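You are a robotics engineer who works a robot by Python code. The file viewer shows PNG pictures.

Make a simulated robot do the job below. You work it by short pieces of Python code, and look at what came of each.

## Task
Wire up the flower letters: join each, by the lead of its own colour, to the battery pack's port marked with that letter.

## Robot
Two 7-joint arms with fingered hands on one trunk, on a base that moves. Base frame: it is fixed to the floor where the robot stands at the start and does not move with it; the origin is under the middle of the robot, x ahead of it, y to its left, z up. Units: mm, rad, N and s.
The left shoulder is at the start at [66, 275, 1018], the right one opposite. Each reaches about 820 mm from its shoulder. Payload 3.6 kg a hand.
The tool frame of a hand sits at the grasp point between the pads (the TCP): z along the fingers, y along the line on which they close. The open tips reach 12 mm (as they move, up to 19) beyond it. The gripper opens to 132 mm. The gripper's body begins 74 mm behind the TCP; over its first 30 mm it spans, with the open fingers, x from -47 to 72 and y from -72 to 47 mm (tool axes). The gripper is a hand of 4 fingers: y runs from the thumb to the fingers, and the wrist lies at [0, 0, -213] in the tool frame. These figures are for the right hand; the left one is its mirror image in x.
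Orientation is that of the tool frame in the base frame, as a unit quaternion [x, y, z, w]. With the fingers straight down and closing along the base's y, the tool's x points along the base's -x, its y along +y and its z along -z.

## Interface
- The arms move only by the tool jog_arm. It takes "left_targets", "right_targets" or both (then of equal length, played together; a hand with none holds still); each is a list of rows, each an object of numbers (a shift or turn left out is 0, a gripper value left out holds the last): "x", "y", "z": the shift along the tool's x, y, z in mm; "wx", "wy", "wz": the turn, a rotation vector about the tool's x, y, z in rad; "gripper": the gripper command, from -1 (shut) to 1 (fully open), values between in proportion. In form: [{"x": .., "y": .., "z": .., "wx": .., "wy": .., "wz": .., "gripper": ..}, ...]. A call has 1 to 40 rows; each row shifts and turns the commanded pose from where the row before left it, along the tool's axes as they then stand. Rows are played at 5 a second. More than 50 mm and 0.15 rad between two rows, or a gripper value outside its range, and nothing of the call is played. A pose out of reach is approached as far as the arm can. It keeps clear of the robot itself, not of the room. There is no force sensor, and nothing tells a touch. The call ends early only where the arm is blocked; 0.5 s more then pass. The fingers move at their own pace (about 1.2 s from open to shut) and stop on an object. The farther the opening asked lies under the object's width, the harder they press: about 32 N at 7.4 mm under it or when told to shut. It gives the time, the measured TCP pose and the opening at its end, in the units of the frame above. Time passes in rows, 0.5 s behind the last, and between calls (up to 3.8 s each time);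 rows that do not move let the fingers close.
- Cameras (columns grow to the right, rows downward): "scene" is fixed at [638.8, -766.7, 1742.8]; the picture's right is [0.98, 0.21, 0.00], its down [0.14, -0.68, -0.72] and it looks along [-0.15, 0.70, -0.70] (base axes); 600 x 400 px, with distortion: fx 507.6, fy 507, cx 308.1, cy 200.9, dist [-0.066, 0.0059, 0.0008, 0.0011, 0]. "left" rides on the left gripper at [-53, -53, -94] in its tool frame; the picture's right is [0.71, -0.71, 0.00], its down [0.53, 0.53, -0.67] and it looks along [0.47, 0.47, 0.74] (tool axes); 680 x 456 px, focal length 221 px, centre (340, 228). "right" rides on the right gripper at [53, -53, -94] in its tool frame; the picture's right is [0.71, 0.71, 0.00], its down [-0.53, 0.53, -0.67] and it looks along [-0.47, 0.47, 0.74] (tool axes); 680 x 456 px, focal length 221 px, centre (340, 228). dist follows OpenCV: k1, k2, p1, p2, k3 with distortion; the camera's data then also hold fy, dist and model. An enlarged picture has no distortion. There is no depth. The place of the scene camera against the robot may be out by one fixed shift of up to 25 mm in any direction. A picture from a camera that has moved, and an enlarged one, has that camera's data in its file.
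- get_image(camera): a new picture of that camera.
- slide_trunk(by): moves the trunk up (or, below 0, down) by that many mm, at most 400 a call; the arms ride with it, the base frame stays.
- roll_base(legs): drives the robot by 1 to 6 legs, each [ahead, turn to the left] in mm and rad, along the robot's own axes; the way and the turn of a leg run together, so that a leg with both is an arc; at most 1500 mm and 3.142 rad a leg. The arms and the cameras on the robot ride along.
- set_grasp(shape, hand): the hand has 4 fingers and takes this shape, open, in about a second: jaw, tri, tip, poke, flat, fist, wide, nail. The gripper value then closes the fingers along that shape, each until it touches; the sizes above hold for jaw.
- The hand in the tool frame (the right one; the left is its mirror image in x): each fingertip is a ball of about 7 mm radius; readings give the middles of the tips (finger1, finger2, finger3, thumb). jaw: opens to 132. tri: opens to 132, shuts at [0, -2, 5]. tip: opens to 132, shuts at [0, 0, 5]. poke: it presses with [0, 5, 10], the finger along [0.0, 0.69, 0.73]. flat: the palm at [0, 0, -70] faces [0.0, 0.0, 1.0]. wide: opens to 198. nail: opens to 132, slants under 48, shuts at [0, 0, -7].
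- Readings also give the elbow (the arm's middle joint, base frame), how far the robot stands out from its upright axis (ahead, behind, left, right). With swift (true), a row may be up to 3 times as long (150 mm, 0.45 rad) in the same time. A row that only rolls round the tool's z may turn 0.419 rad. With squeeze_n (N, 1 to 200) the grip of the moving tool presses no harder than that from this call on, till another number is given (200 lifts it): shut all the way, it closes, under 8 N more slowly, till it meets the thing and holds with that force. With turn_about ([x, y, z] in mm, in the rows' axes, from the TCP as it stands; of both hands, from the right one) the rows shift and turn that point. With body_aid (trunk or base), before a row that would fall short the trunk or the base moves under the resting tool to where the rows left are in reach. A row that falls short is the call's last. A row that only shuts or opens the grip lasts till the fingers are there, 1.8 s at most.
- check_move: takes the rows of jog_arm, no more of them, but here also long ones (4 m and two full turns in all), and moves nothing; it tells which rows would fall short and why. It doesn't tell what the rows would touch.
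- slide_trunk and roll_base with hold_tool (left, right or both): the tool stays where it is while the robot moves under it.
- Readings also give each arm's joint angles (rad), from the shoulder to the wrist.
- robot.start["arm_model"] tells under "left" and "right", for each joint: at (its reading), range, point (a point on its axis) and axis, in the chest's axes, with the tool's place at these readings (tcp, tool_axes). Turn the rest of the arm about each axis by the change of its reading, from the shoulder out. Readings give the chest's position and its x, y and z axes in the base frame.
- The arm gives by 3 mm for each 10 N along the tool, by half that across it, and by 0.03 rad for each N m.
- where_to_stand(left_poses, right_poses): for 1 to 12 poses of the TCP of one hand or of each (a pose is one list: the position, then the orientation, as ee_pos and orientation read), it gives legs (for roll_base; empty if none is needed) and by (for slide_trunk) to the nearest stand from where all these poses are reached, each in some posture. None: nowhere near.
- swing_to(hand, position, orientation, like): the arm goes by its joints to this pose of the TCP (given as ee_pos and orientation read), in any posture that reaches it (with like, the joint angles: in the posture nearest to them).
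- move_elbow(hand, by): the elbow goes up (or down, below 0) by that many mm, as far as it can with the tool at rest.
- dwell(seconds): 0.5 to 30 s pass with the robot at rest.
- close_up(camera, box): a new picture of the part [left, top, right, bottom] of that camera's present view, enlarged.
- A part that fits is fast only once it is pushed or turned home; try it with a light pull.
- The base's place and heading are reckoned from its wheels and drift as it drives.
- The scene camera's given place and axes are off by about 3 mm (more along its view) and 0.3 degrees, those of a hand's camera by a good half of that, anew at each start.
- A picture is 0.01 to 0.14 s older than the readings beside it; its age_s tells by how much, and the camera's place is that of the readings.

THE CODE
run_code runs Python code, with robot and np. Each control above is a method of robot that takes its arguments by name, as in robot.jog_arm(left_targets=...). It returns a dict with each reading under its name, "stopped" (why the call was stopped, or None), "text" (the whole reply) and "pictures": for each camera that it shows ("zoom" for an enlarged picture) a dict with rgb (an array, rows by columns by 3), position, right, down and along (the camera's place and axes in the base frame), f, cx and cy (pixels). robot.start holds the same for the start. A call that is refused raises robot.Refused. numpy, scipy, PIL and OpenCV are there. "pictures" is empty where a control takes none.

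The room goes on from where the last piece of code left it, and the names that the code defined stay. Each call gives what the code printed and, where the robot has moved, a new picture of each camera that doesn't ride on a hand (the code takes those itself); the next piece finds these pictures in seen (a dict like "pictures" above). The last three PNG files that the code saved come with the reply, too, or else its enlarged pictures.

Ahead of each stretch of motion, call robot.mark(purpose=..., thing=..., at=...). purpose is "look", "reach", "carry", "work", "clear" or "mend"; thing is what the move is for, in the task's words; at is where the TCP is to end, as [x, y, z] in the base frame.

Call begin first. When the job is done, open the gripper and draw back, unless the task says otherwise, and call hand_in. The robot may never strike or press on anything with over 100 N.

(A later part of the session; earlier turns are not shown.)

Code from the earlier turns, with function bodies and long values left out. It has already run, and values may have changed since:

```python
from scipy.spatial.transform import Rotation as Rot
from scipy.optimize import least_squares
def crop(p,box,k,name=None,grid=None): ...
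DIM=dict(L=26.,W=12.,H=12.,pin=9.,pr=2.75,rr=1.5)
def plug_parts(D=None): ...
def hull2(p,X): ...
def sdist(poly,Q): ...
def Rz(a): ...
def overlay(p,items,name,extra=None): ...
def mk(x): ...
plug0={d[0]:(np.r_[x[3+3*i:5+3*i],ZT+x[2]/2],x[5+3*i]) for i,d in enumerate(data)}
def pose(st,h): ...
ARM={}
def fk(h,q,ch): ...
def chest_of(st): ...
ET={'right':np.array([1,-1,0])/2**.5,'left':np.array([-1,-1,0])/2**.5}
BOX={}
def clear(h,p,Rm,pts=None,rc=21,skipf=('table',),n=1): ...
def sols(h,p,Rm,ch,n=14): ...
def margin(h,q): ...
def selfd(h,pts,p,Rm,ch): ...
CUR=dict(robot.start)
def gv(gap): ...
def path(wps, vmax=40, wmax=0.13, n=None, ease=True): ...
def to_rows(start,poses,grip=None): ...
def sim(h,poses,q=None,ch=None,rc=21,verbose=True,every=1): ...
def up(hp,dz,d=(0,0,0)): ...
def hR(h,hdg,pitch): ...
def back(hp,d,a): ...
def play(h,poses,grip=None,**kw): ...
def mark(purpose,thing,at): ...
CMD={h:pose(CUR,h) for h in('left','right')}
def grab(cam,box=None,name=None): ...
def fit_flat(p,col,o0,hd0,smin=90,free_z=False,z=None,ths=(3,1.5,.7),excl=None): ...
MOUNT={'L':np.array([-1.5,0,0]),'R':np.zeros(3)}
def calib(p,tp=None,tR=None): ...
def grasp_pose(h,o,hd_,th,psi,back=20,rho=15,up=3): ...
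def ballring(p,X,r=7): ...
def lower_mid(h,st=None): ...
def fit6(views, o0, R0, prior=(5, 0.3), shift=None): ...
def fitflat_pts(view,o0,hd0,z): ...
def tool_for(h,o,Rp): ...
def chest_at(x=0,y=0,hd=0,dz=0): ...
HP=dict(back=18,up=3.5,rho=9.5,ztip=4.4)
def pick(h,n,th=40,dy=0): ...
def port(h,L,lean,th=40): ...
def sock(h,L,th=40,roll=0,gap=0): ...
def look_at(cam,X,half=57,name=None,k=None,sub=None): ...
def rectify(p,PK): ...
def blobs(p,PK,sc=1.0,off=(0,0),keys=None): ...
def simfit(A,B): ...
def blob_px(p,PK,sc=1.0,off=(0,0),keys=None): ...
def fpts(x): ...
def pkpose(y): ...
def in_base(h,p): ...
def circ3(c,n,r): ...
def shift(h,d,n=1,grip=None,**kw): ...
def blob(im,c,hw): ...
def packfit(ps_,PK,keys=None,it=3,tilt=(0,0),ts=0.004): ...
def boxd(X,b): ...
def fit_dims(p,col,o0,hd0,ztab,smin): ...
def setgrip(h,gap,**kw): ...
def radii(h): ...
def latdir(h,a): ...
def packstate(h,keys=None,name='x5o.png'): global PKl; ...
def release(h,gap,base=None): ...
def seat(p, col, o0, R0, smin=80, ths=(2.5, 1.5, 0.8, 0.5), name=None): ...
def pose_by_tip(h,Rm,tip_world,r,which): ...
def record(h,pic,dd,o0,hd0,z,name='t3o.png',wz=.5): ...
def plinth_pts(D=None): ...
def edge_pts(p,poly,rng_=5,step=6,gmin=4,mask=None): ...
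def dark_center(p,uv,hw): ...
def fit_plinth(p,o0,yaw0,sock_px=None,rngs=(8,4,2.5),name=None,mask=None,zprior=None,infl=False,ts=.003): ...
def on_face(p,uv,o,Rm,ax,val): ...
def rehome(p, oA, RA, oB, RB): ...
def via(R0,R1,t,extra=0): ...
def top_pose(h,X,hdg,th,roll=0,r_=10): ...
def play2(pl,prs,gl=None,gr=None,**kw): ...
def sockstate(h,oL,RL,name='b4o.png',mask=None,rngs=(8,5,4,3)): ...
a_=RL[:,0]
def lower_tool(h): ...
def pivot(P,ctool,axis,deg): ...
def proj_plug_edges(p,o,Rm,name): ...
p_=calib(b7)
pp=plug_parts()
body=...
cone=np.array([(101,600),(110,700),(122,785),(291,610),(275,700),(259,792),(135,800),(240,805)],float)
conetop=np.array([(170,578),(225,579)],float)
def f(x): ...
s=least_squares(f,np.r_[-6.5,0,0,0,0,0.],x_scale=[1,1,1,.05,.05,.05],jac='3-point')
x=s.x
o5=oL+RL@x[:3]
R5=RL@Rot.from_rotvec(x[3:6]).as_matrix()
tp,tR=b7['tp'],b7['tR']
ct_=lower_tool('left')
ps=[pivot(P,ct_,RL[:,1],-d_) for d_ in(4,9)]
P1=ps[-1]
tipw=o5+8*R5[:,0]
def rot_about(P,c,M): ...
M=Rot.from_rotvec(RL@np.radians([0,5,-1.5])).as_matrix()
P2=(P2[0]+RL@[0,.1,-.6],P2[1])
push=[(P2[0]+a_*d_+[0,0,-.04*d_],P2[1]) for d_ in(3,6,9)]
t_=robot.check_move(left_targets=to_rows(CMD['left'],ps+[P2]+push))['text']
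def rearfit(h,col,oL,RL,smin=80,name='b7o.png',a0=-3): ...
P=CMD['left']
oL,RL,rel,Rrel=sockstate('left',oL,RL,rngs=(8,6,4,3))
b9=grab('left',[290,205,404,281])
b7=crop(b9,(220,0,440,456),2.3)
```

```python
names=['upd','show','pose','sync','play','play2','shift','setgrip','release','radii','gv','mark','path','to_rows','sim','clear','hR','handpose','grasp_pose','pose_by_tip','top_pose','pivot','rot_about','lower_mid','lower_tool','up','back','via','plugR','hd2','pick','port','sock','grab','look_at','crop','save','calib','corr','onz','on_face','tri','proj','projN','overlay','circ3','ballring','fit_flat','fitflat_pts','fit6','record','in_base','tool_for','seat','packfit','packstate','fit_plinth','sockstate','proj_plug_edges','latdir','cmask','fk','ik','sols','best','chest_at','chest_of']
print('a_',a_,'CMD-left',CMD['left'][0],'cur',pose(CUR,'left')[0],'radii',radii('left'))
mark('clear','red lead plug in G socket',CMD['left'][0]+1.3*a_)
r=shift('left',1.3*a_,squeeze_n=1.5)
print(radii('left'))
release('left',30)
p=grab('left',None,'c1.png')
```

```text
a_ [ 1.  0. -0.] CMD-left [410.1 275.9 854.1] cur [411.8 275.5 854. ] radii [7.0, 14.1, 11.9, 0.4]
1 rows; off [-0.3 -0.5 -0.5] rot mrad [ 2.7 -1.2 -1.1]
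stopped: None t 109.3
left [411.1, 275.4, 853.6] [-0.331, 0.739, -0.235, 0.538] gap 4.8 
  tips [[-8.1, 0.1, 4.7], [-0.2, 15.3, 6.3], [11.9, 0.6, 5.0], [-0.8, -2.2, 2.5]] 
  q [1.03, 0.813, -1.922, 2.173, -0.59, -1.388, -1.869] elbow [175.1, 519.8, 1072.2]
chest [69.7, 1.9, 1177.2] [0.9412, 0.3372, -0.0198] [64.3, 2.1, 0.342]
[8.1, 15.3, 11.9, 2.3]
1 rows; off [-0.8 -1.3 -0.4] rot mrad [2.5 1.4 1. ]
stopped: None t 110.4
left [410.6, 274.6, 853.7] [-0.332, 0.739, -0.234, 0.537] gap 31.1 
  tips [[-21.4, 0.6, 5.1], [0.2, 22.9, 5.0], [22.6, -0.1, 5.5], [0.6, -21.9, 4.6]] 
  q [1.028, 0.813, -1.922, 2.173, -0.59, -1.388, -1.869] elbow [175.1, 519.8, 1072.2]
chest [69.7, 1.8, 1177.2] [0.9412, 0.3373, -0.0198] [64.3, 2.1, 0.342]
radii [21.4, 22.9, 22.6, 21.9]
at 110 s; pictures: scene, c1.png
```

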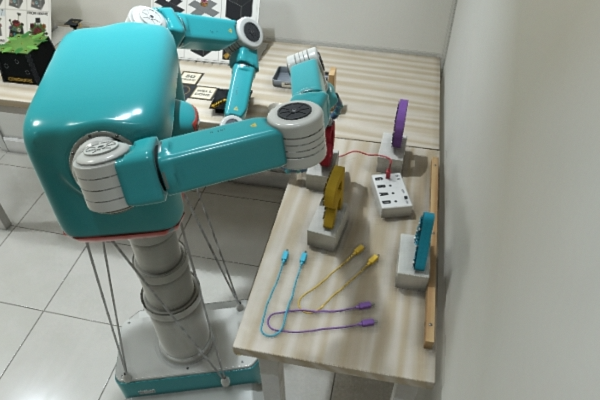

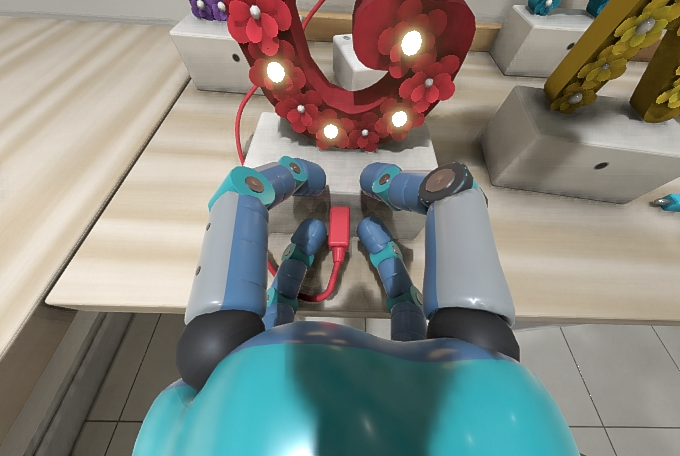

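```python
np.set_printoptions(precision=1,suppress=True,linewidth=200)
print(np.round(ARM['right']['rg'],2).tolist(), HP, ET)
for k in ["left joints allow a turn about the tool's z of","right joints allow a turn about the tool's z of"]: print(k,CUR[k])
BOX['Gp']=(np.array([459.,275.5,829]),np.eye(3),BOX['Gp'][2]); 
ch=chest_of(CUR)
Pk=pick('right','yelB',41)[1:]
for key,nm in [(pick('right','yelB',41),'yelB'),(port('right','R',-100,41),'portR-100'),(port('right','R',-120,41),'portR-120'),(port('right','R',-140,41),'portR-140'),(pick('right','yelA',41),'yelA'),(sock('right','R',41),'sockR'),(sock('right','R',25),'sockR25')]:
    print(nm,key[1])
    S_=sols(*key,ch,30); seen_=[]
    for q in sorted(S_,key=lambda q:-margin('right',q))[:30]:
        sig=(np.sign(q[5]),round(q[6]/1.2),round(q[2]/1.2))
        if sig in seen_: continue
        seen_.append(sig); pts=fk('right',q,ch)[2]
        print('   ',np.round(q,2).tolist(),'mar %.2f self %.0f'%(margin('right',q),selfd('right',pts,key[1],key[2],ch)),pts[3].round(),clear('right',key[1],key[2],pts))
s=grab('scene',[240,130,450,350],'s1.png')
```

```text
[[-1.15, 2.97], [-0.4, 2.57], [-2.57, 2.57], [0.03, 2.51], [-2.86, 2.86], [-2.01, 2.01], [-3.0, 3.0]] {'back': 18, 'up': 3.5, 'rho': 9.5, 'ztip': 4.4} {'right': array([ 0.7, -0.7,  0. ]), 'left': array([-0.7, -0.7,  0. ])}
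left joints allow a turn about the tool's z of [1.745, -6.283]
right joints allow a turn about the tool's z of [3.491, -2.967]
yelB [632.1   0.7 820.7]
    [0.3, 0.43, -0.3, 1.72, 0.72, -1.0, 2.09] mar 0.80 self 156 [ 335. -327.  911.] (22.1, 'Ap', 'finger')
    [0.26, 0.1, 0.02, 1.71, 0.57, -1.22, 1.76] mar 0.50 self 69 [ 291. -246.  883.] (22.1, 'Ap', 'finger')
    [0.51, 0.79, -0.76, 1.73, -2.37, 0.69, -0.61] mar 0.50 self 228 [ 402. -385.  988.] (22.1, 'Ap', 'finger')
    [0.52, 0.8, -0.78, 1.73, -2.37, 0.68, -0.6] mar 0.49 self 229 [ 404. -385.  991.] (22.1, 'Ap', 'finger')
    [1.41, 0.92, -2.09, 1.74, -0.36, -0.37, -1.8] mar 0.48 self 263 [ 505. -319. 1181.] (22.1, 'Ap', 'finger')
    [1.15, 1.0, -1.71, 1.74, 0.15, -0.34, -2.53] mar 0.47 self 260 [ 486. -360. 1132.] (22.1, 'Ap', 'finger')
    [0.27, 0.3, -0.17, 1.71, -2.47, 1.09, -1.18] mar 0.39 self 123 [ 316. -297.  896.] (22.1, 'Ap', 'finger')
    [1.54, 0.84, -2.29, 1.73, -0.57, -0.44, -1.45] mar 0.27 self 255 [ 511. -286. 1205.] (22.1, 'Ap', 'finger')
    [1.39, 0.93, -2.06, 1.74, 2.82, 0.36, 1.29] mar 0.04 self 263 [ 504. -323. 1177.] (22.1, 'Ap', 'finger')
    [0.78, 0.96, -1.19, 1.74, 0.64, -0.48, 2.97] mar 0.04 self 249 [ 448. -389. 1058.] (22.1, 'Ap', 'finger')
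    [0.8, 0.96, -1.22, 1.74, 0.62, -0.47, 3.0] mar 0.00 self 250 [ 450. -389. 1063.] (22.1, 'Ap', 'finger')
    [0.95, 1.0, -1.43, 1.74, 0.47, -0.4, -3.0] mar 0.00 self 256 [ 467. -380. 1094.] (22.1, 'Ap', 'finger')
portR-100 [646.5 224.7 853.3]
    [1.3, 0.33, -1.44, 0.88, -1.37, 0.58, 1.92] mar 0.73 self 194 [ 485. -151. 1105.] (-9.5, 'pack', 'finger')
    [1.44, 0.33, -1.77, 0.88, -0.93, 0.43, 1.79] mar 0.73 self 197 [ 489. -137. 1140.] (-9.5, 'pack', 'finger')
    [1.25, 0.32, -1.32, 0.88, 1.65, -0.63, -1.2] mar 0.72 self 191 [ 482. -154. 1092.] (-9.5, 'pack', 'finger')
    [0.98, 0.1, -0.51, 0.87, -2.21, 1.02, 1.79] mar 0.50 self 146 [ 435. -133. 1018.] (-9.5, 'pack', 'finger')
    [1.57, 0.28, -2.08, 0.88, -0.33, 0.34, 1.46] mar 0.49 self 193 [ 484. -116. 1167.] (-9.5, 'pack', 'finger')
    [0.95, 0.03, -0.34, 0.87, 0.79, -1.08, -1.42] mar 0.43 self 134 [ 422. -122. 1009.] (-9.5, 'pack', 'finger')
    [1.67, 0.19, -2.38, 0.88, -2.75, -0.34, -2.13] mar 0.12 self 185 [ 472.  -90. 1187.] (-9.5, 'pack', 'finger')
    [1.71, -0.36, 2.52, 0.87, 2.06, 0.92, 0.67] mar 0.04 self 131 [ 382.    6. 1153.] (-9.5, 'pack', 'finger')
portR-120 [642.1 226.3 853.3]
    [1.42, 0.35, -1.69, 1.1, 1.17, -0.48, -0.12] mar 0.75 self 199 [ 491. -144. 1137.] (-9.5, 'pack', 'finger')
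    [1.02, 0.23, -0.91, 1.09, -2.38, 0.88, 2.59] mar 0.42 self 164 [ 453. -158. 1028.] (-9.5, 'pack', 'finger')
    [0.82, -0.08, -0.29, 1.08, 0.35, -1.09, -0.96] mar 0.32 self 100 [ 386. -113.  976.] (-24.8, 'Rl', 'forearm')
    [0.87, 0.04, -0.5, 1.08, -2.64, 1.04, 2.33] mar 0.22 self 122 [ 410. -133.  988.] (-21.5, 'Rl', 'forearm')
    [1.79, 0.13, -2.45, 1.08, 0.53, -0.01, 1.28] mar 0.11 self 176 [ 458.  -68. 1216.] (-9.5, 'pack', 'finger')
    [1.79, 0.13, -2.47, 1.08, 2.8, 0.01, -0.98] mar 0.06 self 176 [ 457.  -66. 1217.] (-9.5, 'pack', 'finger')
    [1.66, 0.25, -2.16, 1.09, -1.77, 0.19, -3.0] mar 0.00 self 189 [ 478. -101. 1194.] (-9.5, 'pack', 'finger')
portR-140 [638.5 229.3 853.3]
    [1.43, 0.26, -1.66, 1.12, 0.84, -0.75, 0.46] mar 0.67 self 189 [ 480. -120. 1131.] (-14.2, 'Rl', 'wrist')
    [1.54, 0.24, -1.86, 1.12, 0.93, -0.65, 0.59] mar 0.64 self 188 [ 478. -105. 1160.] (-14.2, 'Rl', 'wrist')
    [1.67, 0.18, -2.09, 1.11, 1.03, -0.52, 0.75] mar 0.47 self 182 [ 467.  -82. 1189.] (-14.2, 'Rl', 'wrist')
    [1.5, 0.25, -1.78, 1.12, -2.25, 0.69, -2.6] mar 0.40 self 189 [ 479. -111. 1149.] (-14.2, 'Rl', 'wrist')
    [0.77, -0.27, -0.16, 1.1, -0.13, -1.12, -0.62] mar 0.13 self 70 [343. -76. 970.] (-19.7, 'Rl', 'forearm')
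    [0.95, 0.07, -0.77, 1.11, -2.83, 1.08, 2.99] mar 0.02 self 133 [ 422. -128. 1004.] (-16.5, 'Rl', 'forearm')
    [0.96, 0.08, -0.8, 1.11, -2.81, 1.07, 3.0] mar 0.00 self 135 [ 424. -129. 1006.] (-16.0, 'Rl', 'forearm')
    [1.15, 0.22, -1.18, 1.12, -2.57, 0.96, -3.0] mar 0.00 self 171 [ 461. -138. 1058.] (-14.2, 'Rl', 'wrist')
    [0.76, -0.4, 0.06, 1.1, 2.86, 1.09, 2.37] mar 0.00 self 55 [319. -53. 975.] (-17.8, 'Rl', 'forearm')
yelA [594.7  24.  820.7]
    [0.2, 0.2, -0.2, 1.82, 0.53, -1.13, 2.01] mar 0.61 self 95 [ 285. -278.  882.] (-0.5, 'Rp', 'finger')
    [0.18, -0.0, -0.03, 1.82, 0.45, -1.24, 1.8] mar 0.40 self 41 [ 257. -226.  875.] (-0.5, 'Rp', 'finger')
    [1.48, 0.83, -2.18, 1.84, -0.31, -0.54, -1.75] mar 0.39 self 229 [ 511. -288. 1190.] (-0.5, 'Rp', 'finger')
    [0.44, 0.71, -0.73, 1.83, 0.6, -0.8, 2.63] mar 0.37 self 196 [ 384. -373.  963.] (-0.5, 'Rp', 'finger')
    [0.43, 0.69, -0.71, 1.83, -2.54, 0.81, -0.54] mar 0.32 self 194 [ 380. -371.  959.] (-0.5, 'Rp', 'finger')
    [0.28, 0.44, -0.42, 1.82, -2.55, 0.99, -0.87] mar 0.32 self 153 [ 327. -331.  908.] (-0.5, 'Rp', 'finger')
    [0.99, 0.96, -1.51, 1.85, 0.25, -0.52, -2.74] mar 0.26 self 228 [ 474. -366. 1095.] (-0.5, 'Rp', 'finger')
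    [1.55, 0.78, -2.28, 1.84, 2.76, 0.56, 1.54] mar 0.10 self 229 [ 513. -269. 1203.] (-0.5, 'Rp', 'finger')
sockR [463.1  81.3 850.5]
    [0.29, -0.12, -0.89, 1.8, 2.39, 1.83, 0.39] mar 0.18 self -14 [ 251. -164.  886.] (-4.6, 'Rp', 'finger')
    [0.3, -0.11, -0.91, 1.8, -0.73, -1.85, -2.74] mar 0.16 self -11 [ 257. -165.  887.] (-4.6, 'Rp', 'finger')
    [2.26, -0.35, -2.4, 1.79, 1.42, -0.9, -0.91] mar 0.06 self 66 [ 303.   44. 1274.] (-4.6, 'Rp', 'finger')
    [1.24, 0.21, -1.65, 1.82, 0.53, -1.96, -1.58] mar 0.04 self 99 [ 463. -127. 1071.] (-4.6, 'Rp', 'finger')
    [-0.01, -0.38, -0.72, 1.78, -1.06, -1.51, -3.0] mar 0.00 self -47 [ 152. -127.  895.] (-4.6, 'Rp', 'finger')
sockR25 [460.2  81.6 851. ]
    [0.25, -0.09, -1.03, 1.7, 2.13, 1.74, 0.52] mar 0.27 self -10 [ 243. -177.  881.] (2.3, 'Rp', 'finger')
    [1.66, -0.11, -2.13, 1.7, -2.2, 1.8, 2.06] mar 0.20 self 69 [ 412.  -18. 1160.] (2.3, 'Rp', 'finger')
    [-0.17, -0.4, -0.76, 1.68, -1.42, -1.24, -2.8] mar 0.00 self -42 [ 111. -134.  899.] (2.3, 'Rp', 'finger')
at 110 s; pictures: s1.png
```

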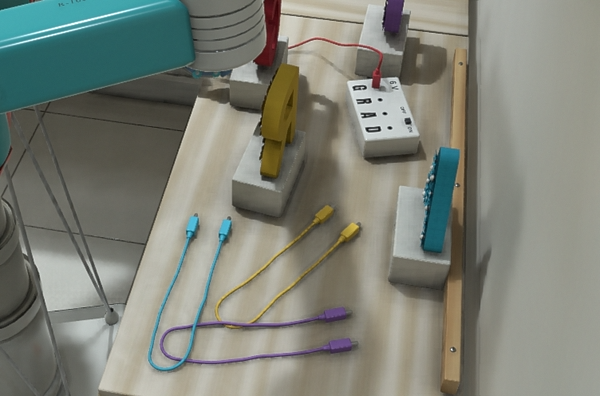

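```python
def rollpath(R0,R1,t,sgn):
    # swing the z axis the short way and roll about z in the given sense
    z0,z1=R0[:,2],R1[:,2]; ax=np.cross(z0,z1); s=np.linalg.norm(ax); a=np.arctan2(s,z0@z1); ax=ax/max(s,1e-9)
    Sw=Rot.from_rotvec(ax*a).as_matrix(); D=(Sw@R0).T@R1; r=np.arctan2(D[1,0],D[0,0])
    if sgn and r*sgn<0: r+=2*np.pi*sgn
    ts,tr=(t,t) if np.isscalar(t) else t
    return Rot.from_rotvec(ax*a*ts).as_matrix()@R0@Rz(r*tr),r
def chk(h,poses,start=None,step=1):
    P=poses[step-1::step]
    if P[-1] is not poses[-1]: P=P+[poses[-1]]
    r=robot.check_move(**{h+'_targets':to_rows(start or CMD[h],P)}); print(r['text']); return r
P0_=CMD['right']; Hov=up(Pk,20); PortH=up(port('right','R',-105,41),30)
for sg in(1,-1):
    print('sg',sg,np.degrees(rollpath(P0_[1],Hov[1],1,sg)[1]))
    W=[P0_,(P0_[0]+[0,-5,45],rollpath(P0_[1],Hov[1],(0,.03),sg)[0]),(np.array([545,150,1045.]),rollpath(P0_[1],Hov[1],(.2,.33),sg)[0]),(np.array([615,30,975.]),rollpath(P0_[1],Hov[1],(.6,.66),sg)[0]),(np.array([625,-8,890.]),rollpath(P0_[1],Hov[1],(.95,.95),sg)[0]),Hov]
    pp=path(W); print(len(pp)); sim('right',pp,every=4); r=chk('right',pp)
    for s2 in(1,-1):
        W2=[Hov]+[(Hov[0]*(1-t)+PortH[0]*t+[0,0,60*np.sin(np.pi*t)],rollpath(Hov[1],PortH[1],t,s2)[0]) for t in(.25,.5,.75)]+[PortH]
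        p2=path(W2); print('  then',s2,np.degrees(rollpath(Hov[1],PortH[1],1,s2)[1])); chk('right',pp+p2,step=2)
print(r.keys())
```

```text
sg 1 187.92493719736453
28
0 [ 471.2  277.6 1007.6] err 0.000 mar 0.69 self 187 elb [ 477. -100. 1223.] (-0.0, 'Gl', 'finger') [1.69, 0.29, -1.39, 1.44, 1.35, -1.08, -0.03]
4 [ 492.1  232.2 1042.8] err 0.000 mar 0.87 self 203 elb [ 496. -151. 1236.] (42.7, 'Gl', 'finger') [1.67, 0.47, -1.32, 1.62, 1.35, -1.13, 0.42]
8 [ 538.3  161.  1045. ] err 0.000 mar 0.73 self 227 elb [ 512. -230. 1224.] (38.0, 'Rl', 'finger') [1.56, 0.7, -1.27, 1.79, 1.32, -1.12, 0.86]
12 [ 579.4   94.2 1027.5] err 0.000 mar 0.63 self 240 elb [ 508. -304. 1200.] (21.6, 'Rl', 'finger') [1.4, 0.9, -1.21, 1.89, 1.27, -1.05, 1.25]
16 [610.7  40.3 986.7] err 0.000 mar 0.57 self 251 elb [ 490. -362. 1164.] (17.5, 'Rl', 'finger') [1.19, 1.04, -1.15, 1.94, 1.15, -0.92, 1.66]
20 [619.2   8.3 948.7] err 0.000 mar 0.55 self 253 elb [ 468. -397. 1126.] (28.0, 'Rl', 'finger') [0.98, 1.08, -1.06, 1.97, 1.03, -0.81, 2.12]
24 [623.9  -7.7 899.5] err 0.000 mar 0.43 self 248 elb [ 441. -411. 1072.] (46.5, 'Rl', 'finger') [0.74, 1.03, -0.94, 1.93, 0.86, -0.73, 2.57]
27 [632.1   0.7 840.7] err 0.000 mar 0.30 self 241 elb [ 425. -394. 1025.] (23.1, 'Ap', 'finger') [0.63, 0.9, -0.91, 1.78, 0.77, -0.64, 2.7]
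every row is in reach
right fingertips at the last pose, as now bent (base frame): [[643.0, 3.0, 845.0], [637.0, -6.0, 834.0], [625.0, 3.0, 834.0], [630.0, 11.0, 845.0]]
  then 1 167.94330759323807
right hand would fall short: row 20, 21, 22, 23, 24, 25, 26, 27 (row 20: the arm would meet the robot's body; short by 17.0 mm and 0.209 rad; another posture of the arm reaches the last pose; with body_aid the robot looks for a place from which the rows are in reach)
right fingertips at the last pose, as now bent (base frame): [[637.0, 223.0, 877.0], [640.0, 234.0, 887.0], [654.0, 230.0, 886.0], [652.0, 220.0, 877.0]]
  then -1 -192.05669240676193
every row is in reach
right fingertips at the last pose, as now bent (base frame): [[637.0, 223.0, 876.0], [640.0, 235.0, 887.0], [654.0, 230.0, 886.0], [651.0, 220.0, 877.0]]
sg -1 -172.07506280263547
26
0 [ 471.2  277.7 1007.6] err 0.000 mar 0.69 self 186 elb [ 476. -100. 1224.] (-0.0, 'Gl', 'finger') [1.69, 0.29, -1.39, 1.44, 1.36, -1.08, -0.08]
4 [ 495.7  227.  1043.1] err 0.000 mar 0.89 self 202 elb [ 495. -154. 1251.] (45.3, 'Gl', 'finger') [1.72, 0.49, -1.38, 1.63, 1.4, -1.08, -0.53]
8 [ 545.2  149.6 1045. ] err 0.000 mar 0.71 self 226 elb [ 508. -241. 1257.] (35.5, 'Rl', 'finger') [1.66, 0.76, -1.42, 1.81, 1.39, -0.99, -1.13]
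12 [ 588.3   79.8 1018.9] err 0.000 mar 0.59 self 240 elb [ 502. -315. 1246.] (18.5, 'Rl', 'finger') [1.57, 0.99, -1.49, 1.92, 1.3, -0.82, -1.7]
16 [615.7  27.5 971.8] err 0.000 mar 0.56 self 254 elb [ 490. -360. 1230.] (29.8, 'Rl', 'finger') [1.48, 1.12, -1.6, 1.95, 1.12, -0.61, -2.21]
20 [620.7  -0.9 931.8] err 0.000 mar 0.51 self 255 elb [ 483. -380. 1213.] (32.2, 'Rl', 'finger') [1.4, 1.16, -1.69, 1.98, 0.78, -0.48, -2.5]
24 [630.7  -1.3 850.4] err 0.000 mar 0.34 self 260 elb [ 484. -372. 1148.] (27.4, 'Ap', 'finger') [1.17, 1.05, -1.66, 1.82, 0.33, -0.37, -2.66]
25 [632.1   0.7 840.7] err 0.000 mar 0.33 self 260 elb [ 484. -369. 1139.] (23.1, 'Ap', 'finger') [1.15, 1.03, -1.66, 1.79, 0.29, -0.36, -2.67]
every row is in reach
right fingertips at the last pose, as now bent (base frame): [[643.0, 3.0, 845.0], [638.0, -6.0, 834.0], [625.0, 3.0, 834.0], [630.0, 11.0, 845.0]]
  then 1 167.94330759323807
every row is in reach
right fingertips at the last pose, as now bent (base frame): [[637.0, 223.0, 877.0], [640.0, 234.0, 887.0], [654.0, 230.0, 886.0], [651.0, 220.0, 877.0]]
  then -1 -192.05669240676193
right hand would fall short: row 24, 25, 26, 27 (row 24: joint 7 at its end (1 is at the shoulder); short by 3.0 mm and 0.035 rad; another posture of the arm reaches the last pose; with body_aid the robot looks for a place from which the rows are in reach)
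right fingertips at the last pose, as now bent (base frame): [[637.0, 223.0, 876.0], [640.0, 235.0, 887.0], [654.0, 230.0, 886.0], [651.0, 220.0, 877.0]]
dict_keys(['stopped', 'text', 'every row is in reach', 'right fingertips at the last pose, as now bent (base frame)', 'pictures'])
at 110 s; pictures: scene
```

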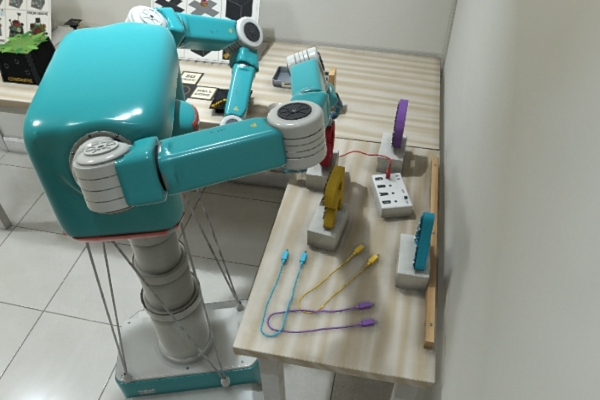

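```python
sg=-1
W=[P0_,(P0_[0]+[0,-5,48],rollpath(P0_[1],Hov[1],(0,.03),sg)[0]),(np.array([550,150,1050.]),rollpath(P0_[1],Hov[1],(.2,.35),sg)[0]),(np.array([620,35,990.]),rollpath(P0_[1],Hov[1],(.6,.68),sg)[0]),(np.array([625,-10,890.]),rollpath(P0_[1],Hov[1],(.95,.95),sg)[0]),Hov]
pr=path(W); print(len(pr)); q_,w_=sim('right',pr[2:],verbose=False); print(q_,w_)
L0=CMD['left']
pl=path([L0,(L0[0]+[-16,0,12],L0[1]),(L0[0]+[-50,6,45],via(L0[1],hR('left',-10,32),.5)),(np.array([345,300,935.]),hR('left',-10,32))],vmax=25)
print(len(pl)); sim('left',pl,every=2); chk('left',pl)
```

```text
27
[ 1.1  1.  -1.6  1.8  0.3 -0.4 -2.7] (23.1, 'Ap', 'finger')
7
0 [404.2 275.9 859.2] err 0.000 mar 0.31 self 65 elb [ 172.  521. 1074.] (10.7, 'Gp', 'finger') [1.03, 0.83, -1.93, 2.2, -0.6, -1.4, -1.87]
2 [373.8 278.3 884.8] err 0.000 mar 0.14 self 50 elb [ 159.  539. 1101.] (44.5, 'Gp', 'finger') [1.07, 0.93, -1.97, 2.37, -0.57, -1.4, -1.94]
4 [350.3 290.7 919.5] err 0.011 mar 0.00 self 67 elb [ 244.  482. 1245.] (77.9, 'Gl', 'finger') [1.7, 0.77, -2.57, 2.51, -0.46, -1.44, -1.48]
6 [345. 300. 935.] err 0.040 mar 0.00 self 81 elb [ 211.  508. 1269.] (81.9, 'Gl', 'finger') [1.76, 0.92, -2.57, 2.51, -0.49, -1.22, -1.54]
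left hand would fall short: row 5, 6, 7 (row 5: joint 4 at its end (1 is at the shoulder); short by 6.0 mm and 0.017 rad; the last pose is in reach with the trunk moved by 50.0 mm; with body_aid the robot looks for a place from which the rows are in reach)
left fingertips at the last pose, as now bent (base frame): [[361.0, 313.0, 945.0], [345.0, 317.0, 918.0], [339.0, 285.0, 919.0], [356.0, 282.0, 945.0]]
at 110 s; pictures: scene
```

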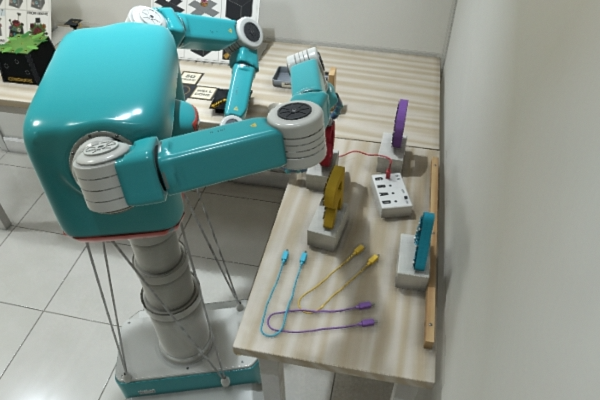

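```python
Rpk=hR('left',-30,48)
pl=path([L0,(L0[0]+[-15,0,12],via(L0[1],Rpk,.03)),(L0[0]+[-32,3,45],via(L0[1],Rpk,.4)),(np.array([380,285,935.]),Rpk)],vmax=22,wmax=.09)
print(len(pl)); sim('left',pl,every=2); r=chk('left',pl)
```

```text
12
0 [404.9 275.9 858.8] err 0.000 mar 0.31 self 66 elb [ 172.  521. 1075.] (9.9, 'Gp', 'finger') [1.03, 0.83, -1.93, 2.2, -0.6, -1.39, -1.87]
2 [385.8 276.7 881.5] err 0.000 mar 0.17 self 64 elb [ 164.  538. 1110.] (31.9, 'Gp', 'finger') [1.11, 0.93, -1.97, 2.34, -0.53, -1.32, -1.94]
4 [379.6 278.6 897.1] err 0.000 mar 0.09 self 82 elb [ 159.  551. 1157.] (43.5, 'Gp', 'finger') [1.25, 1.04, -2.0, 2.42, -0.39, -1.14, -2.0]
6 [379.4 280.7 912.2] err 0.000 mar 0.07 self 107 elb [ 154.  556. 1206.] (45.5, 'Gl', 'finger') [1.42, 1.12, -2.05, 2.44, -0.23, -0.92, -2.08]
8 [379.6 282.8 925.4] err 0.000 mar 0.09 self 132 elb [ 151.  551. 1253.] (40.5, 'Gl', 'finger') [1.61, 1.17, -2.13, 2.43, -0.03, -0.69, -2.18]
10 [379.9 284.7 933.9] err 0.000 mar 0.13 self 152 elb [ 155.  540. 1290.] (36.6, 'Gl', 'finger') [1.78, 1.16, -2.23, 2.39, 0.13, -0.5, -2.27]
11 [380. 285. 935.] err 0.000 mar 0.14 self 156 elb [ 156.  537. 1296.] (36.0, 'Gl', 'finger') [1.81, 1.15, -2.25, 2.38, 0.15, -0.47, -2.28]
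every row is in reach
left fingertips at the last pose, as now bent (base frame): [[402.0, 291.0, 941.0], [382.0, 303.0, 920.0], [366.0, 276.0, 920.0], [386.0, 264.0, 941.0]]
at 110 s; pictures: scene
```

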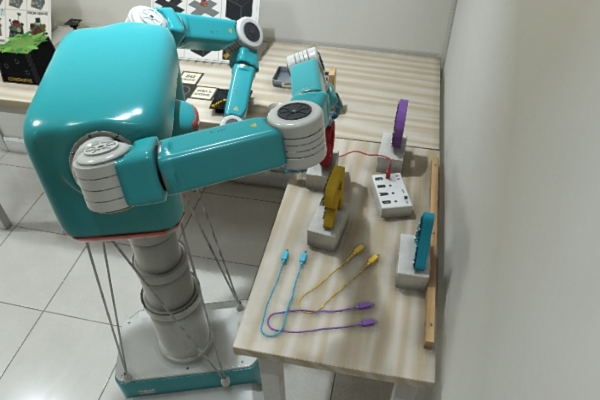

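```python
mark('clear','red lead plug in G socket',pl[-1][0])
play('left',pl)
p=grab('left',None,'c1.png')
mark('reach','yellow lead plug',Pk[0])
play('right',pr,[None,None,None]+[gv(31)]*(len(pr)-3),squeeze_n=19)
p1=grab('right',None,'c2.png'); p2=grab('right',[290,175,404,251],'c3.png')
```

```text
12 rows; off [ 1.1 -0.1 -0.1] rot mrad [-0.9 -4.  -1.2]
stopped: None t 113.1
left [381.1, 284.9, 934.9] [-0.121, 0.925, -0.219, 0.286] gap 30.0 
  tips [[-21.4, 0.6, 5.1], [0.0, 21.2, 5.8], [22.6, -0.1, 5.5], [0.6, -21.9, 4.6]] 
  q [1.801, 1.145, -2.246, 2.377, 0.126, -0.482, -2.265] elbow [158.1, 538.3, 1297.9]
chest [68.4, 2.7, 1180.4] [0.9412, 0.3372, -0.019] [64.3, 2.1, 0.342]
27 rows; off [-0.8 -0.   1.1] rot mrad [ 0.9  0.3 -0.6]
stopped: None t 119.0
right [631.3, 0.7, 841.8] [0.904, 0.103, 0.258, -0.325] gap 31.3 
  tips [[22.0, -0.2, 5.1], [-0.1, 21.8, 4.3], [-21.9, 0.1, 5.7], [0.0, -22.4, 5.4]] 
  q [1.178, 1.037, -1.696, 1.799, 0.246, -0.361, -2.608] elbow [485.1, -365.5, 1148.2]
chest [69.5, 3.5, 1180.0] [0.9412, 0.3373, -0.0199] [64.3, 2.1, 0.342]
at 119 s; pictures: scene, c1.png, c2.png, c3.png
```

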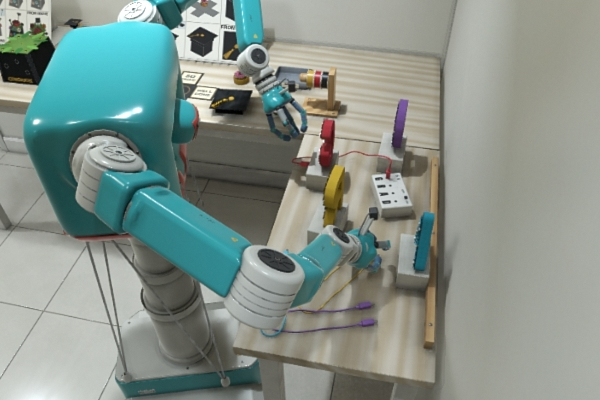

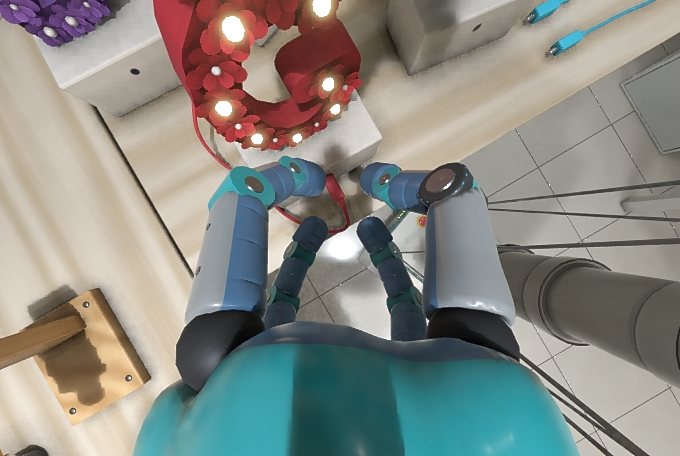

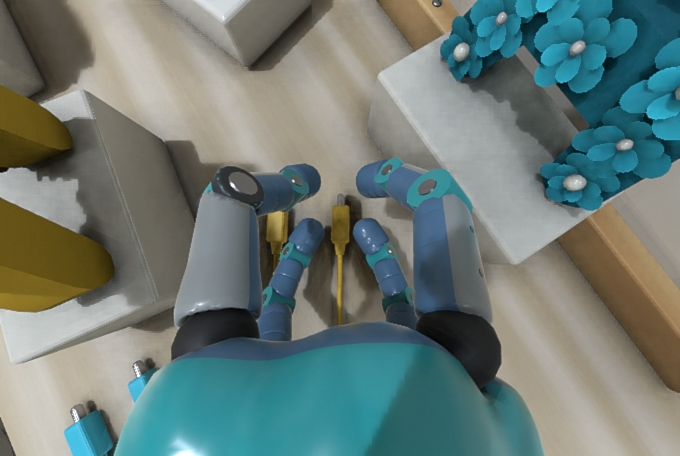

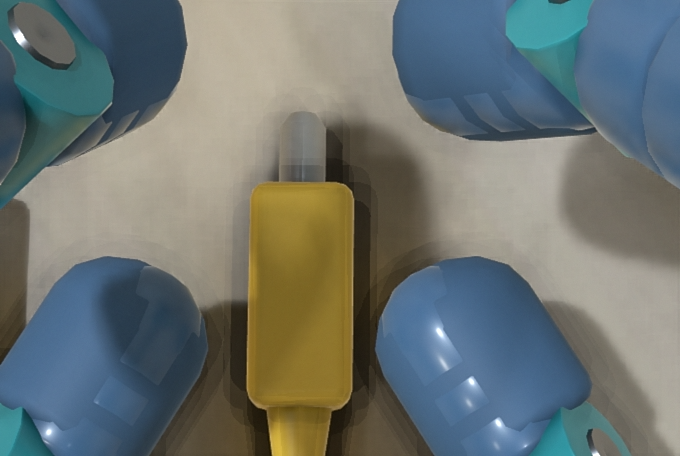

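```python
np.set_printoptions(precision=2,suppress=True,linewidth=200)
p2=grab('right',[280,155,400,260]); c=calib(p2); print(p2['rgb'].shape)
tipsW=[p2['tp']+p2['tR']@t for t in p2['tips']]
o,hd_,e,n=fit_flat(c,'yellow',plug0['yelB'][0],plug0['yelB'][1],smin=120,free_z=True); print(o,np.degrees(hd_),e,n)
o2,hd2_,e,n=fit_flat(c,'yellow',plug0['yelB'][0],plug0['yelB'][1],smin=120,z=807.5); print(o2,np.degrees(hd2_),e,n)
overlay(c,[(o,Rz(hd_),DIM)],'c3.png',[ballring(c,X) for X in tipsW])
```

```text
(456, 680, 3)
[638.7   11.58 805.03] 56.82824994040888 0.21014143565444027 309
[638.35  11.15 807.5 ] 56.920067151624195 0.21427333823769262 309
at 119 s; pictures: c3.png
```

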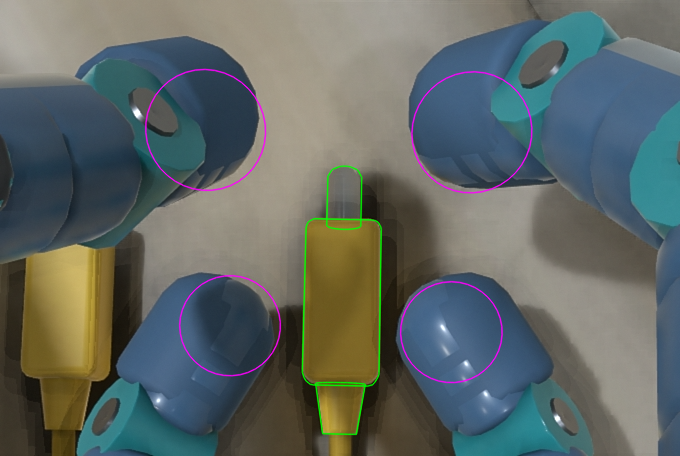

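```python
pL=grab('left',[280,155,400,260]); cL=calib(pL)
def symtips(p):
    T=p['tips']; r=np.linalg.norm(T[:,:2],axis=1).mean(); z=T[:,2].mean(); sx=1 if p['cam']=='R' else -1
    return [p['tp']+p['tR']@np.array(t) for t in [[sx*r,0,z],[0,r,z],[-sx*r,0,z],[0,-r,z]]],r,z
tl,r_,z_=symtips(pL); print(r_,z_)
overlay(cL,[],'c1.png',[ballring(cL,X) for X in tl])
MOUNT['R']=np.array([.6,.3,0]); c=calib(p2); tr,r_,z_=symtips(p2); print(r_,z_)
overlay(c,[],'c2.png',[ballring(c,X) for X in tr])
```

```text
21.77921210919159 5.25
22.025341684507715 5.125
at 119 s; pictures: c1.png, c2.png
```

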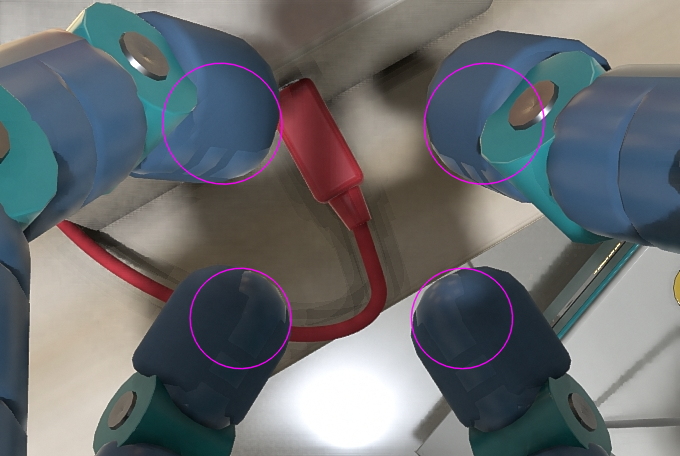

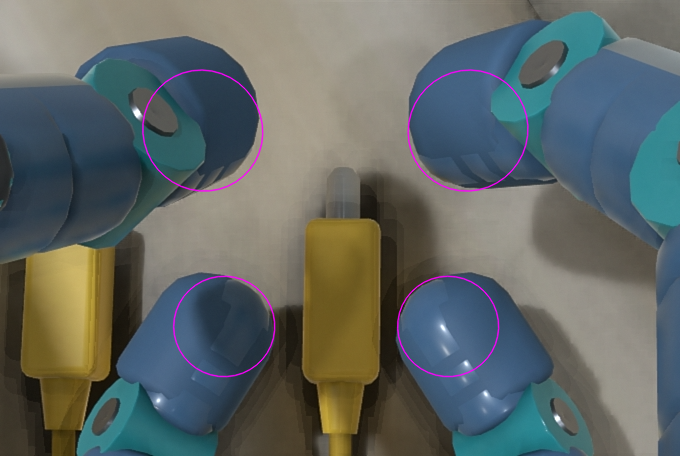

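```python
MOUNT['R']=np.array([.8,.5,0])
def land_pose(h,pic,o,hd_,th=41,back_=22,gap=27,dz=13.5,zc=807.5):
    Rm=hR(h,np.degrees(hd_),th); r=(gap+14)/2; sx=-1 if h=='right' else 1
    lm=Rm@np.array([sx*r/2,r/2,5]); p=o-back_*Rz(hd_)[:,0]-lm
    p=p+(CMD[h][0]-pic['tp']); p[2]=zc+dz
    return p,Rm
c=calib(p2); oY,hY,e,n=fit_flat(c,'yellow',o2,hd2_,smin=120,z=807.5+1.1); print(oY,np.degrees(hY),e,n)
Pl=land_pose('right',p2,oY,hY); print(Pl[0],CMD['right'][0])
pp=[(np.r_[Pl[0][:2],Pl[0][2]+11],Pl[1]),(np.r_[Pl[0][:2],Pl[0][2]+4],Pl[1]),Pl]
play('right',pp,gv(27))
p3=grab('right',[280,155,400,260]); c=calib(p3)
o3,h3,e,n=fit_flat(c,'yellow',oY,hY,smin=120,z=807.5); print(o3,np.degrees(h3),e,n)
print('tips in plug frame',(np.array([p3['tp']+p3['tR']@t for t in p3['tips']])-o3)@Rz(h3))
overlay(c,[(o3,Rz(h3),DIM)],'c3.png',[ballring(c,p3['tp']+p3['tR']@t) for t in p3['tips']])
```

```text
[638.55  10.08 808.6 ] 57.06902891401884 0.2153253038586607 304
[630.49  -3.54 821.  ] [632.08   0.73 840.7 ]
3 rows; off [ 1.01 -0.46  2.7 ] rot mrad [ 1.17  1.99 -0.42]
stopped: None t 120.1
right [631.5, -4.0, 823.7] [0.905, 0.095, 0.26, -0.323] gap 27.1 
  tips [[20.3, 0.3, 5.2], [0.5, 19.5, 5.3], [-19.1, -0.8, 5.0], [0.1, -20.0, 4.9]] 
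  q [1.107, 1.018, -1.662, 1.772, 0.187, -0.368, -2.588] elbow [481.3, -367.9, 1132.4]
chest [69.6, 3.5, 1180.0] [0.9412, 0.3373, -0.0199] [64.3, 2.1, 0.342]
[640.51  11.24 807.5 ] 57.51951276659553 0.18266683067994258 351
tips in plug frame [[ -4.61 -15.27  23.43]
 [-22.63 -14.65   2.55]
 [-22.29  13.56   3.19]
 [ -4.55  13.37  23.74]]
at 120 s; pictures: scene, c3.png
```

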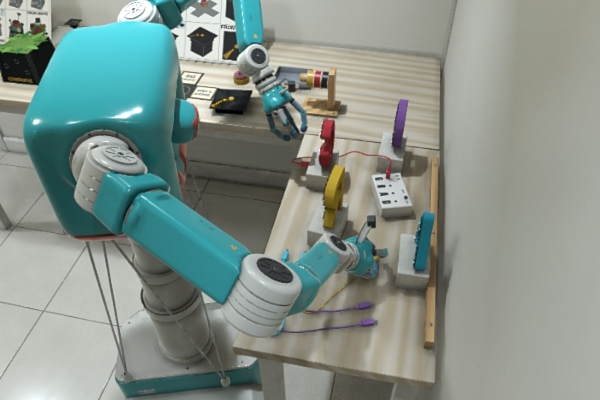

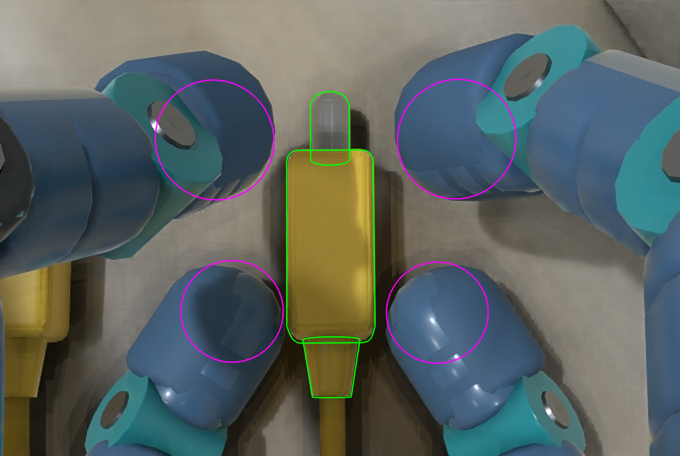

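```python
play('right',[CMD['right']],-1,squeeze_n=19)
print(radii('right'))
g1=crop(grab('right',[290,175,404,251]),(180,0,440,456),2.5,'c3.png')
g2=grab('right',[280,155,400,260],'c2.png')
```

```text
1 rows; off [ 0.51 -0.16  3.1 ] rot mrad [ 1.17  1.99 -0.42]
stopped: None t 121.8
right [631.0, -3.7, 824.1] [0.905, 0.095, 0.26, -0.323] gap 5.3 
  tips [[7.2, -0.2, 5.2], [-0.4, 12.0, 3.9], [-15.5, 0.1, 4.3], [-0.7, -1.3, 2.9]] 
  q [1.108, 1.018, -1.662, 1.773, 0.188, -0.372, -2.588] elbow [481.3, -367.9, 1132.4]
chest [69.5, 3.5, 1180.0] [0.9412, 0.3373, -0.0199] [64.3, 2.1, 0.342]
[7.2, 12.0, 15.5, 1.5]
at 122 s; pictures: scene, c3.png, c2.png
```

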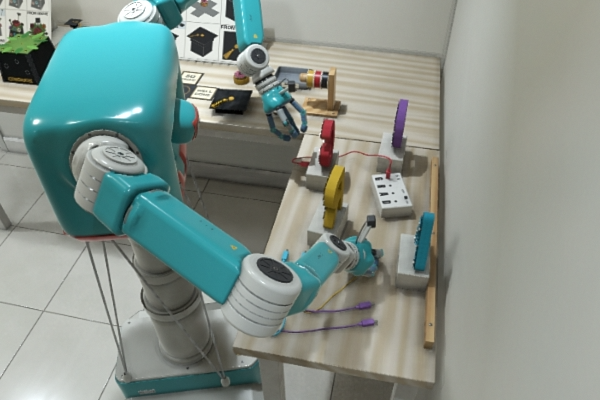

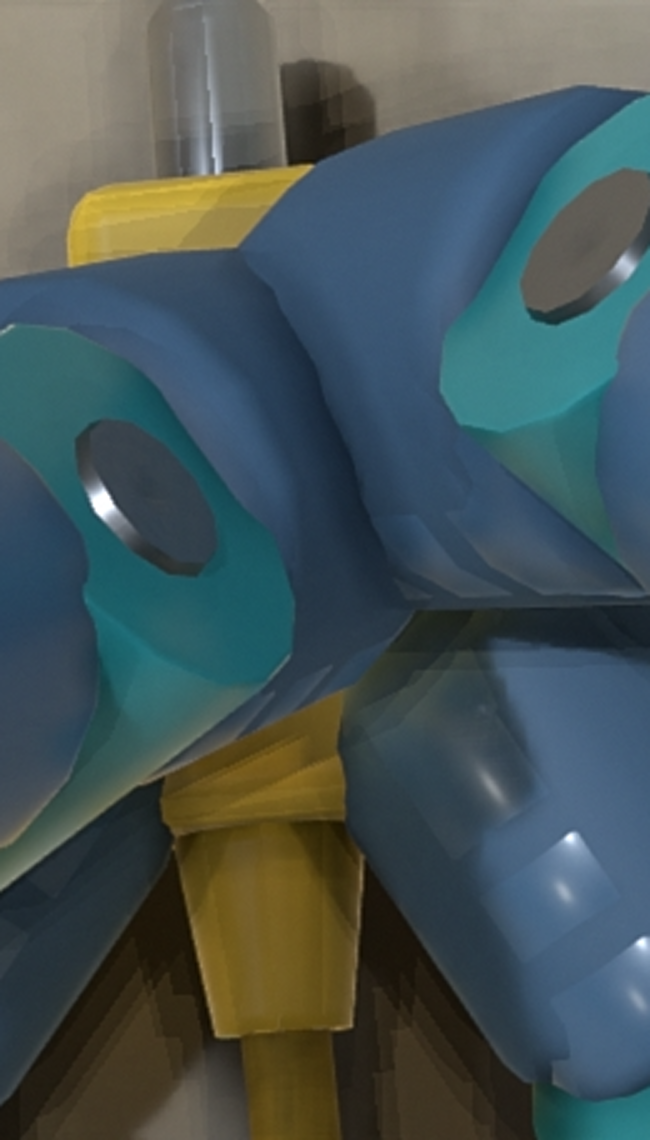

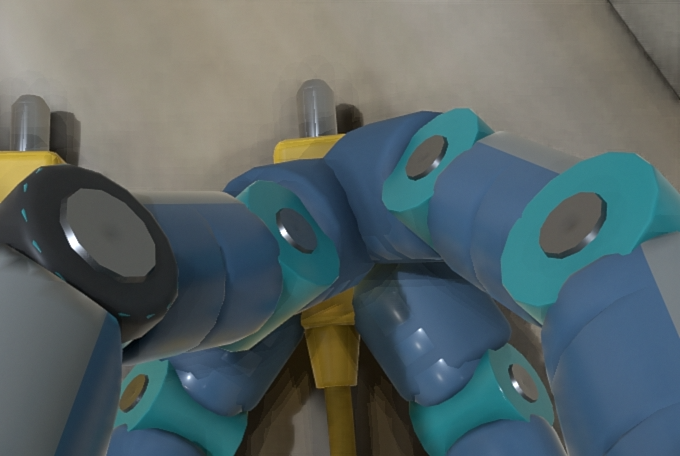

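```python
print(DIM)
g1=crop(g2,(250,60,410,410),3.2,'c3.png')
```

```text
{'L': 26.0, 'W': 12.0, 'H': 12.0, 'pin': 9.7, 'pr': 2.8, 'rr': 1.5}
at 122 s; pictures: c3.png
```

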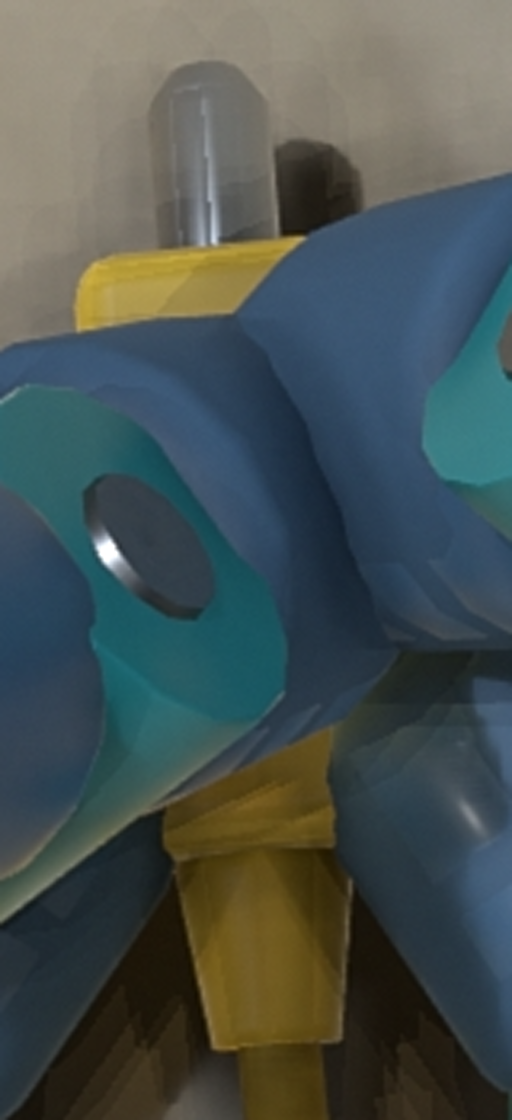

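```python
dd={'pin':[(151,120),(154,180),(159,240),(270,115),(274,170),(279,230),(205,60)],'body':[(120,254),(160,249),(290,236),(76,310),(77,325),(84,272)],'cone':[(180,890),(195,965),(211,1040),(352,890),(347,965),(342,1035),(225,1049),(330,1043)]}
record('right',g1,dd,o3,h3,807.5,name='c3.png')
o5,R5,e,_=fit6([(calib(g1),dd)],o3,Rz(h3),prior=(20,.3)); print(o5,Rot.from_matrix(R5).as_euler('ZYX',degrees=True),e)
```

```text
plane [639.68  13.96 807.5 ] 61.288068221707775 0.1989296576818165
size  [639.41  13.43 809.87] [61.33  0.37 -1.03] 0.10338322601511171
[-0.9  -2.3  24.64] tips in plug frame [[-12.39  -6.35  15.94]
 [-22.77  -8.81   6.22]
 [-22.53  10.32   4.3 ]
 [-16.8    0.37  13.84]]
[639.46  13.4  809.69] [61.23  1.4  -4.65] 0.06576676973539428
at 122 s; pictures: c3.png
```

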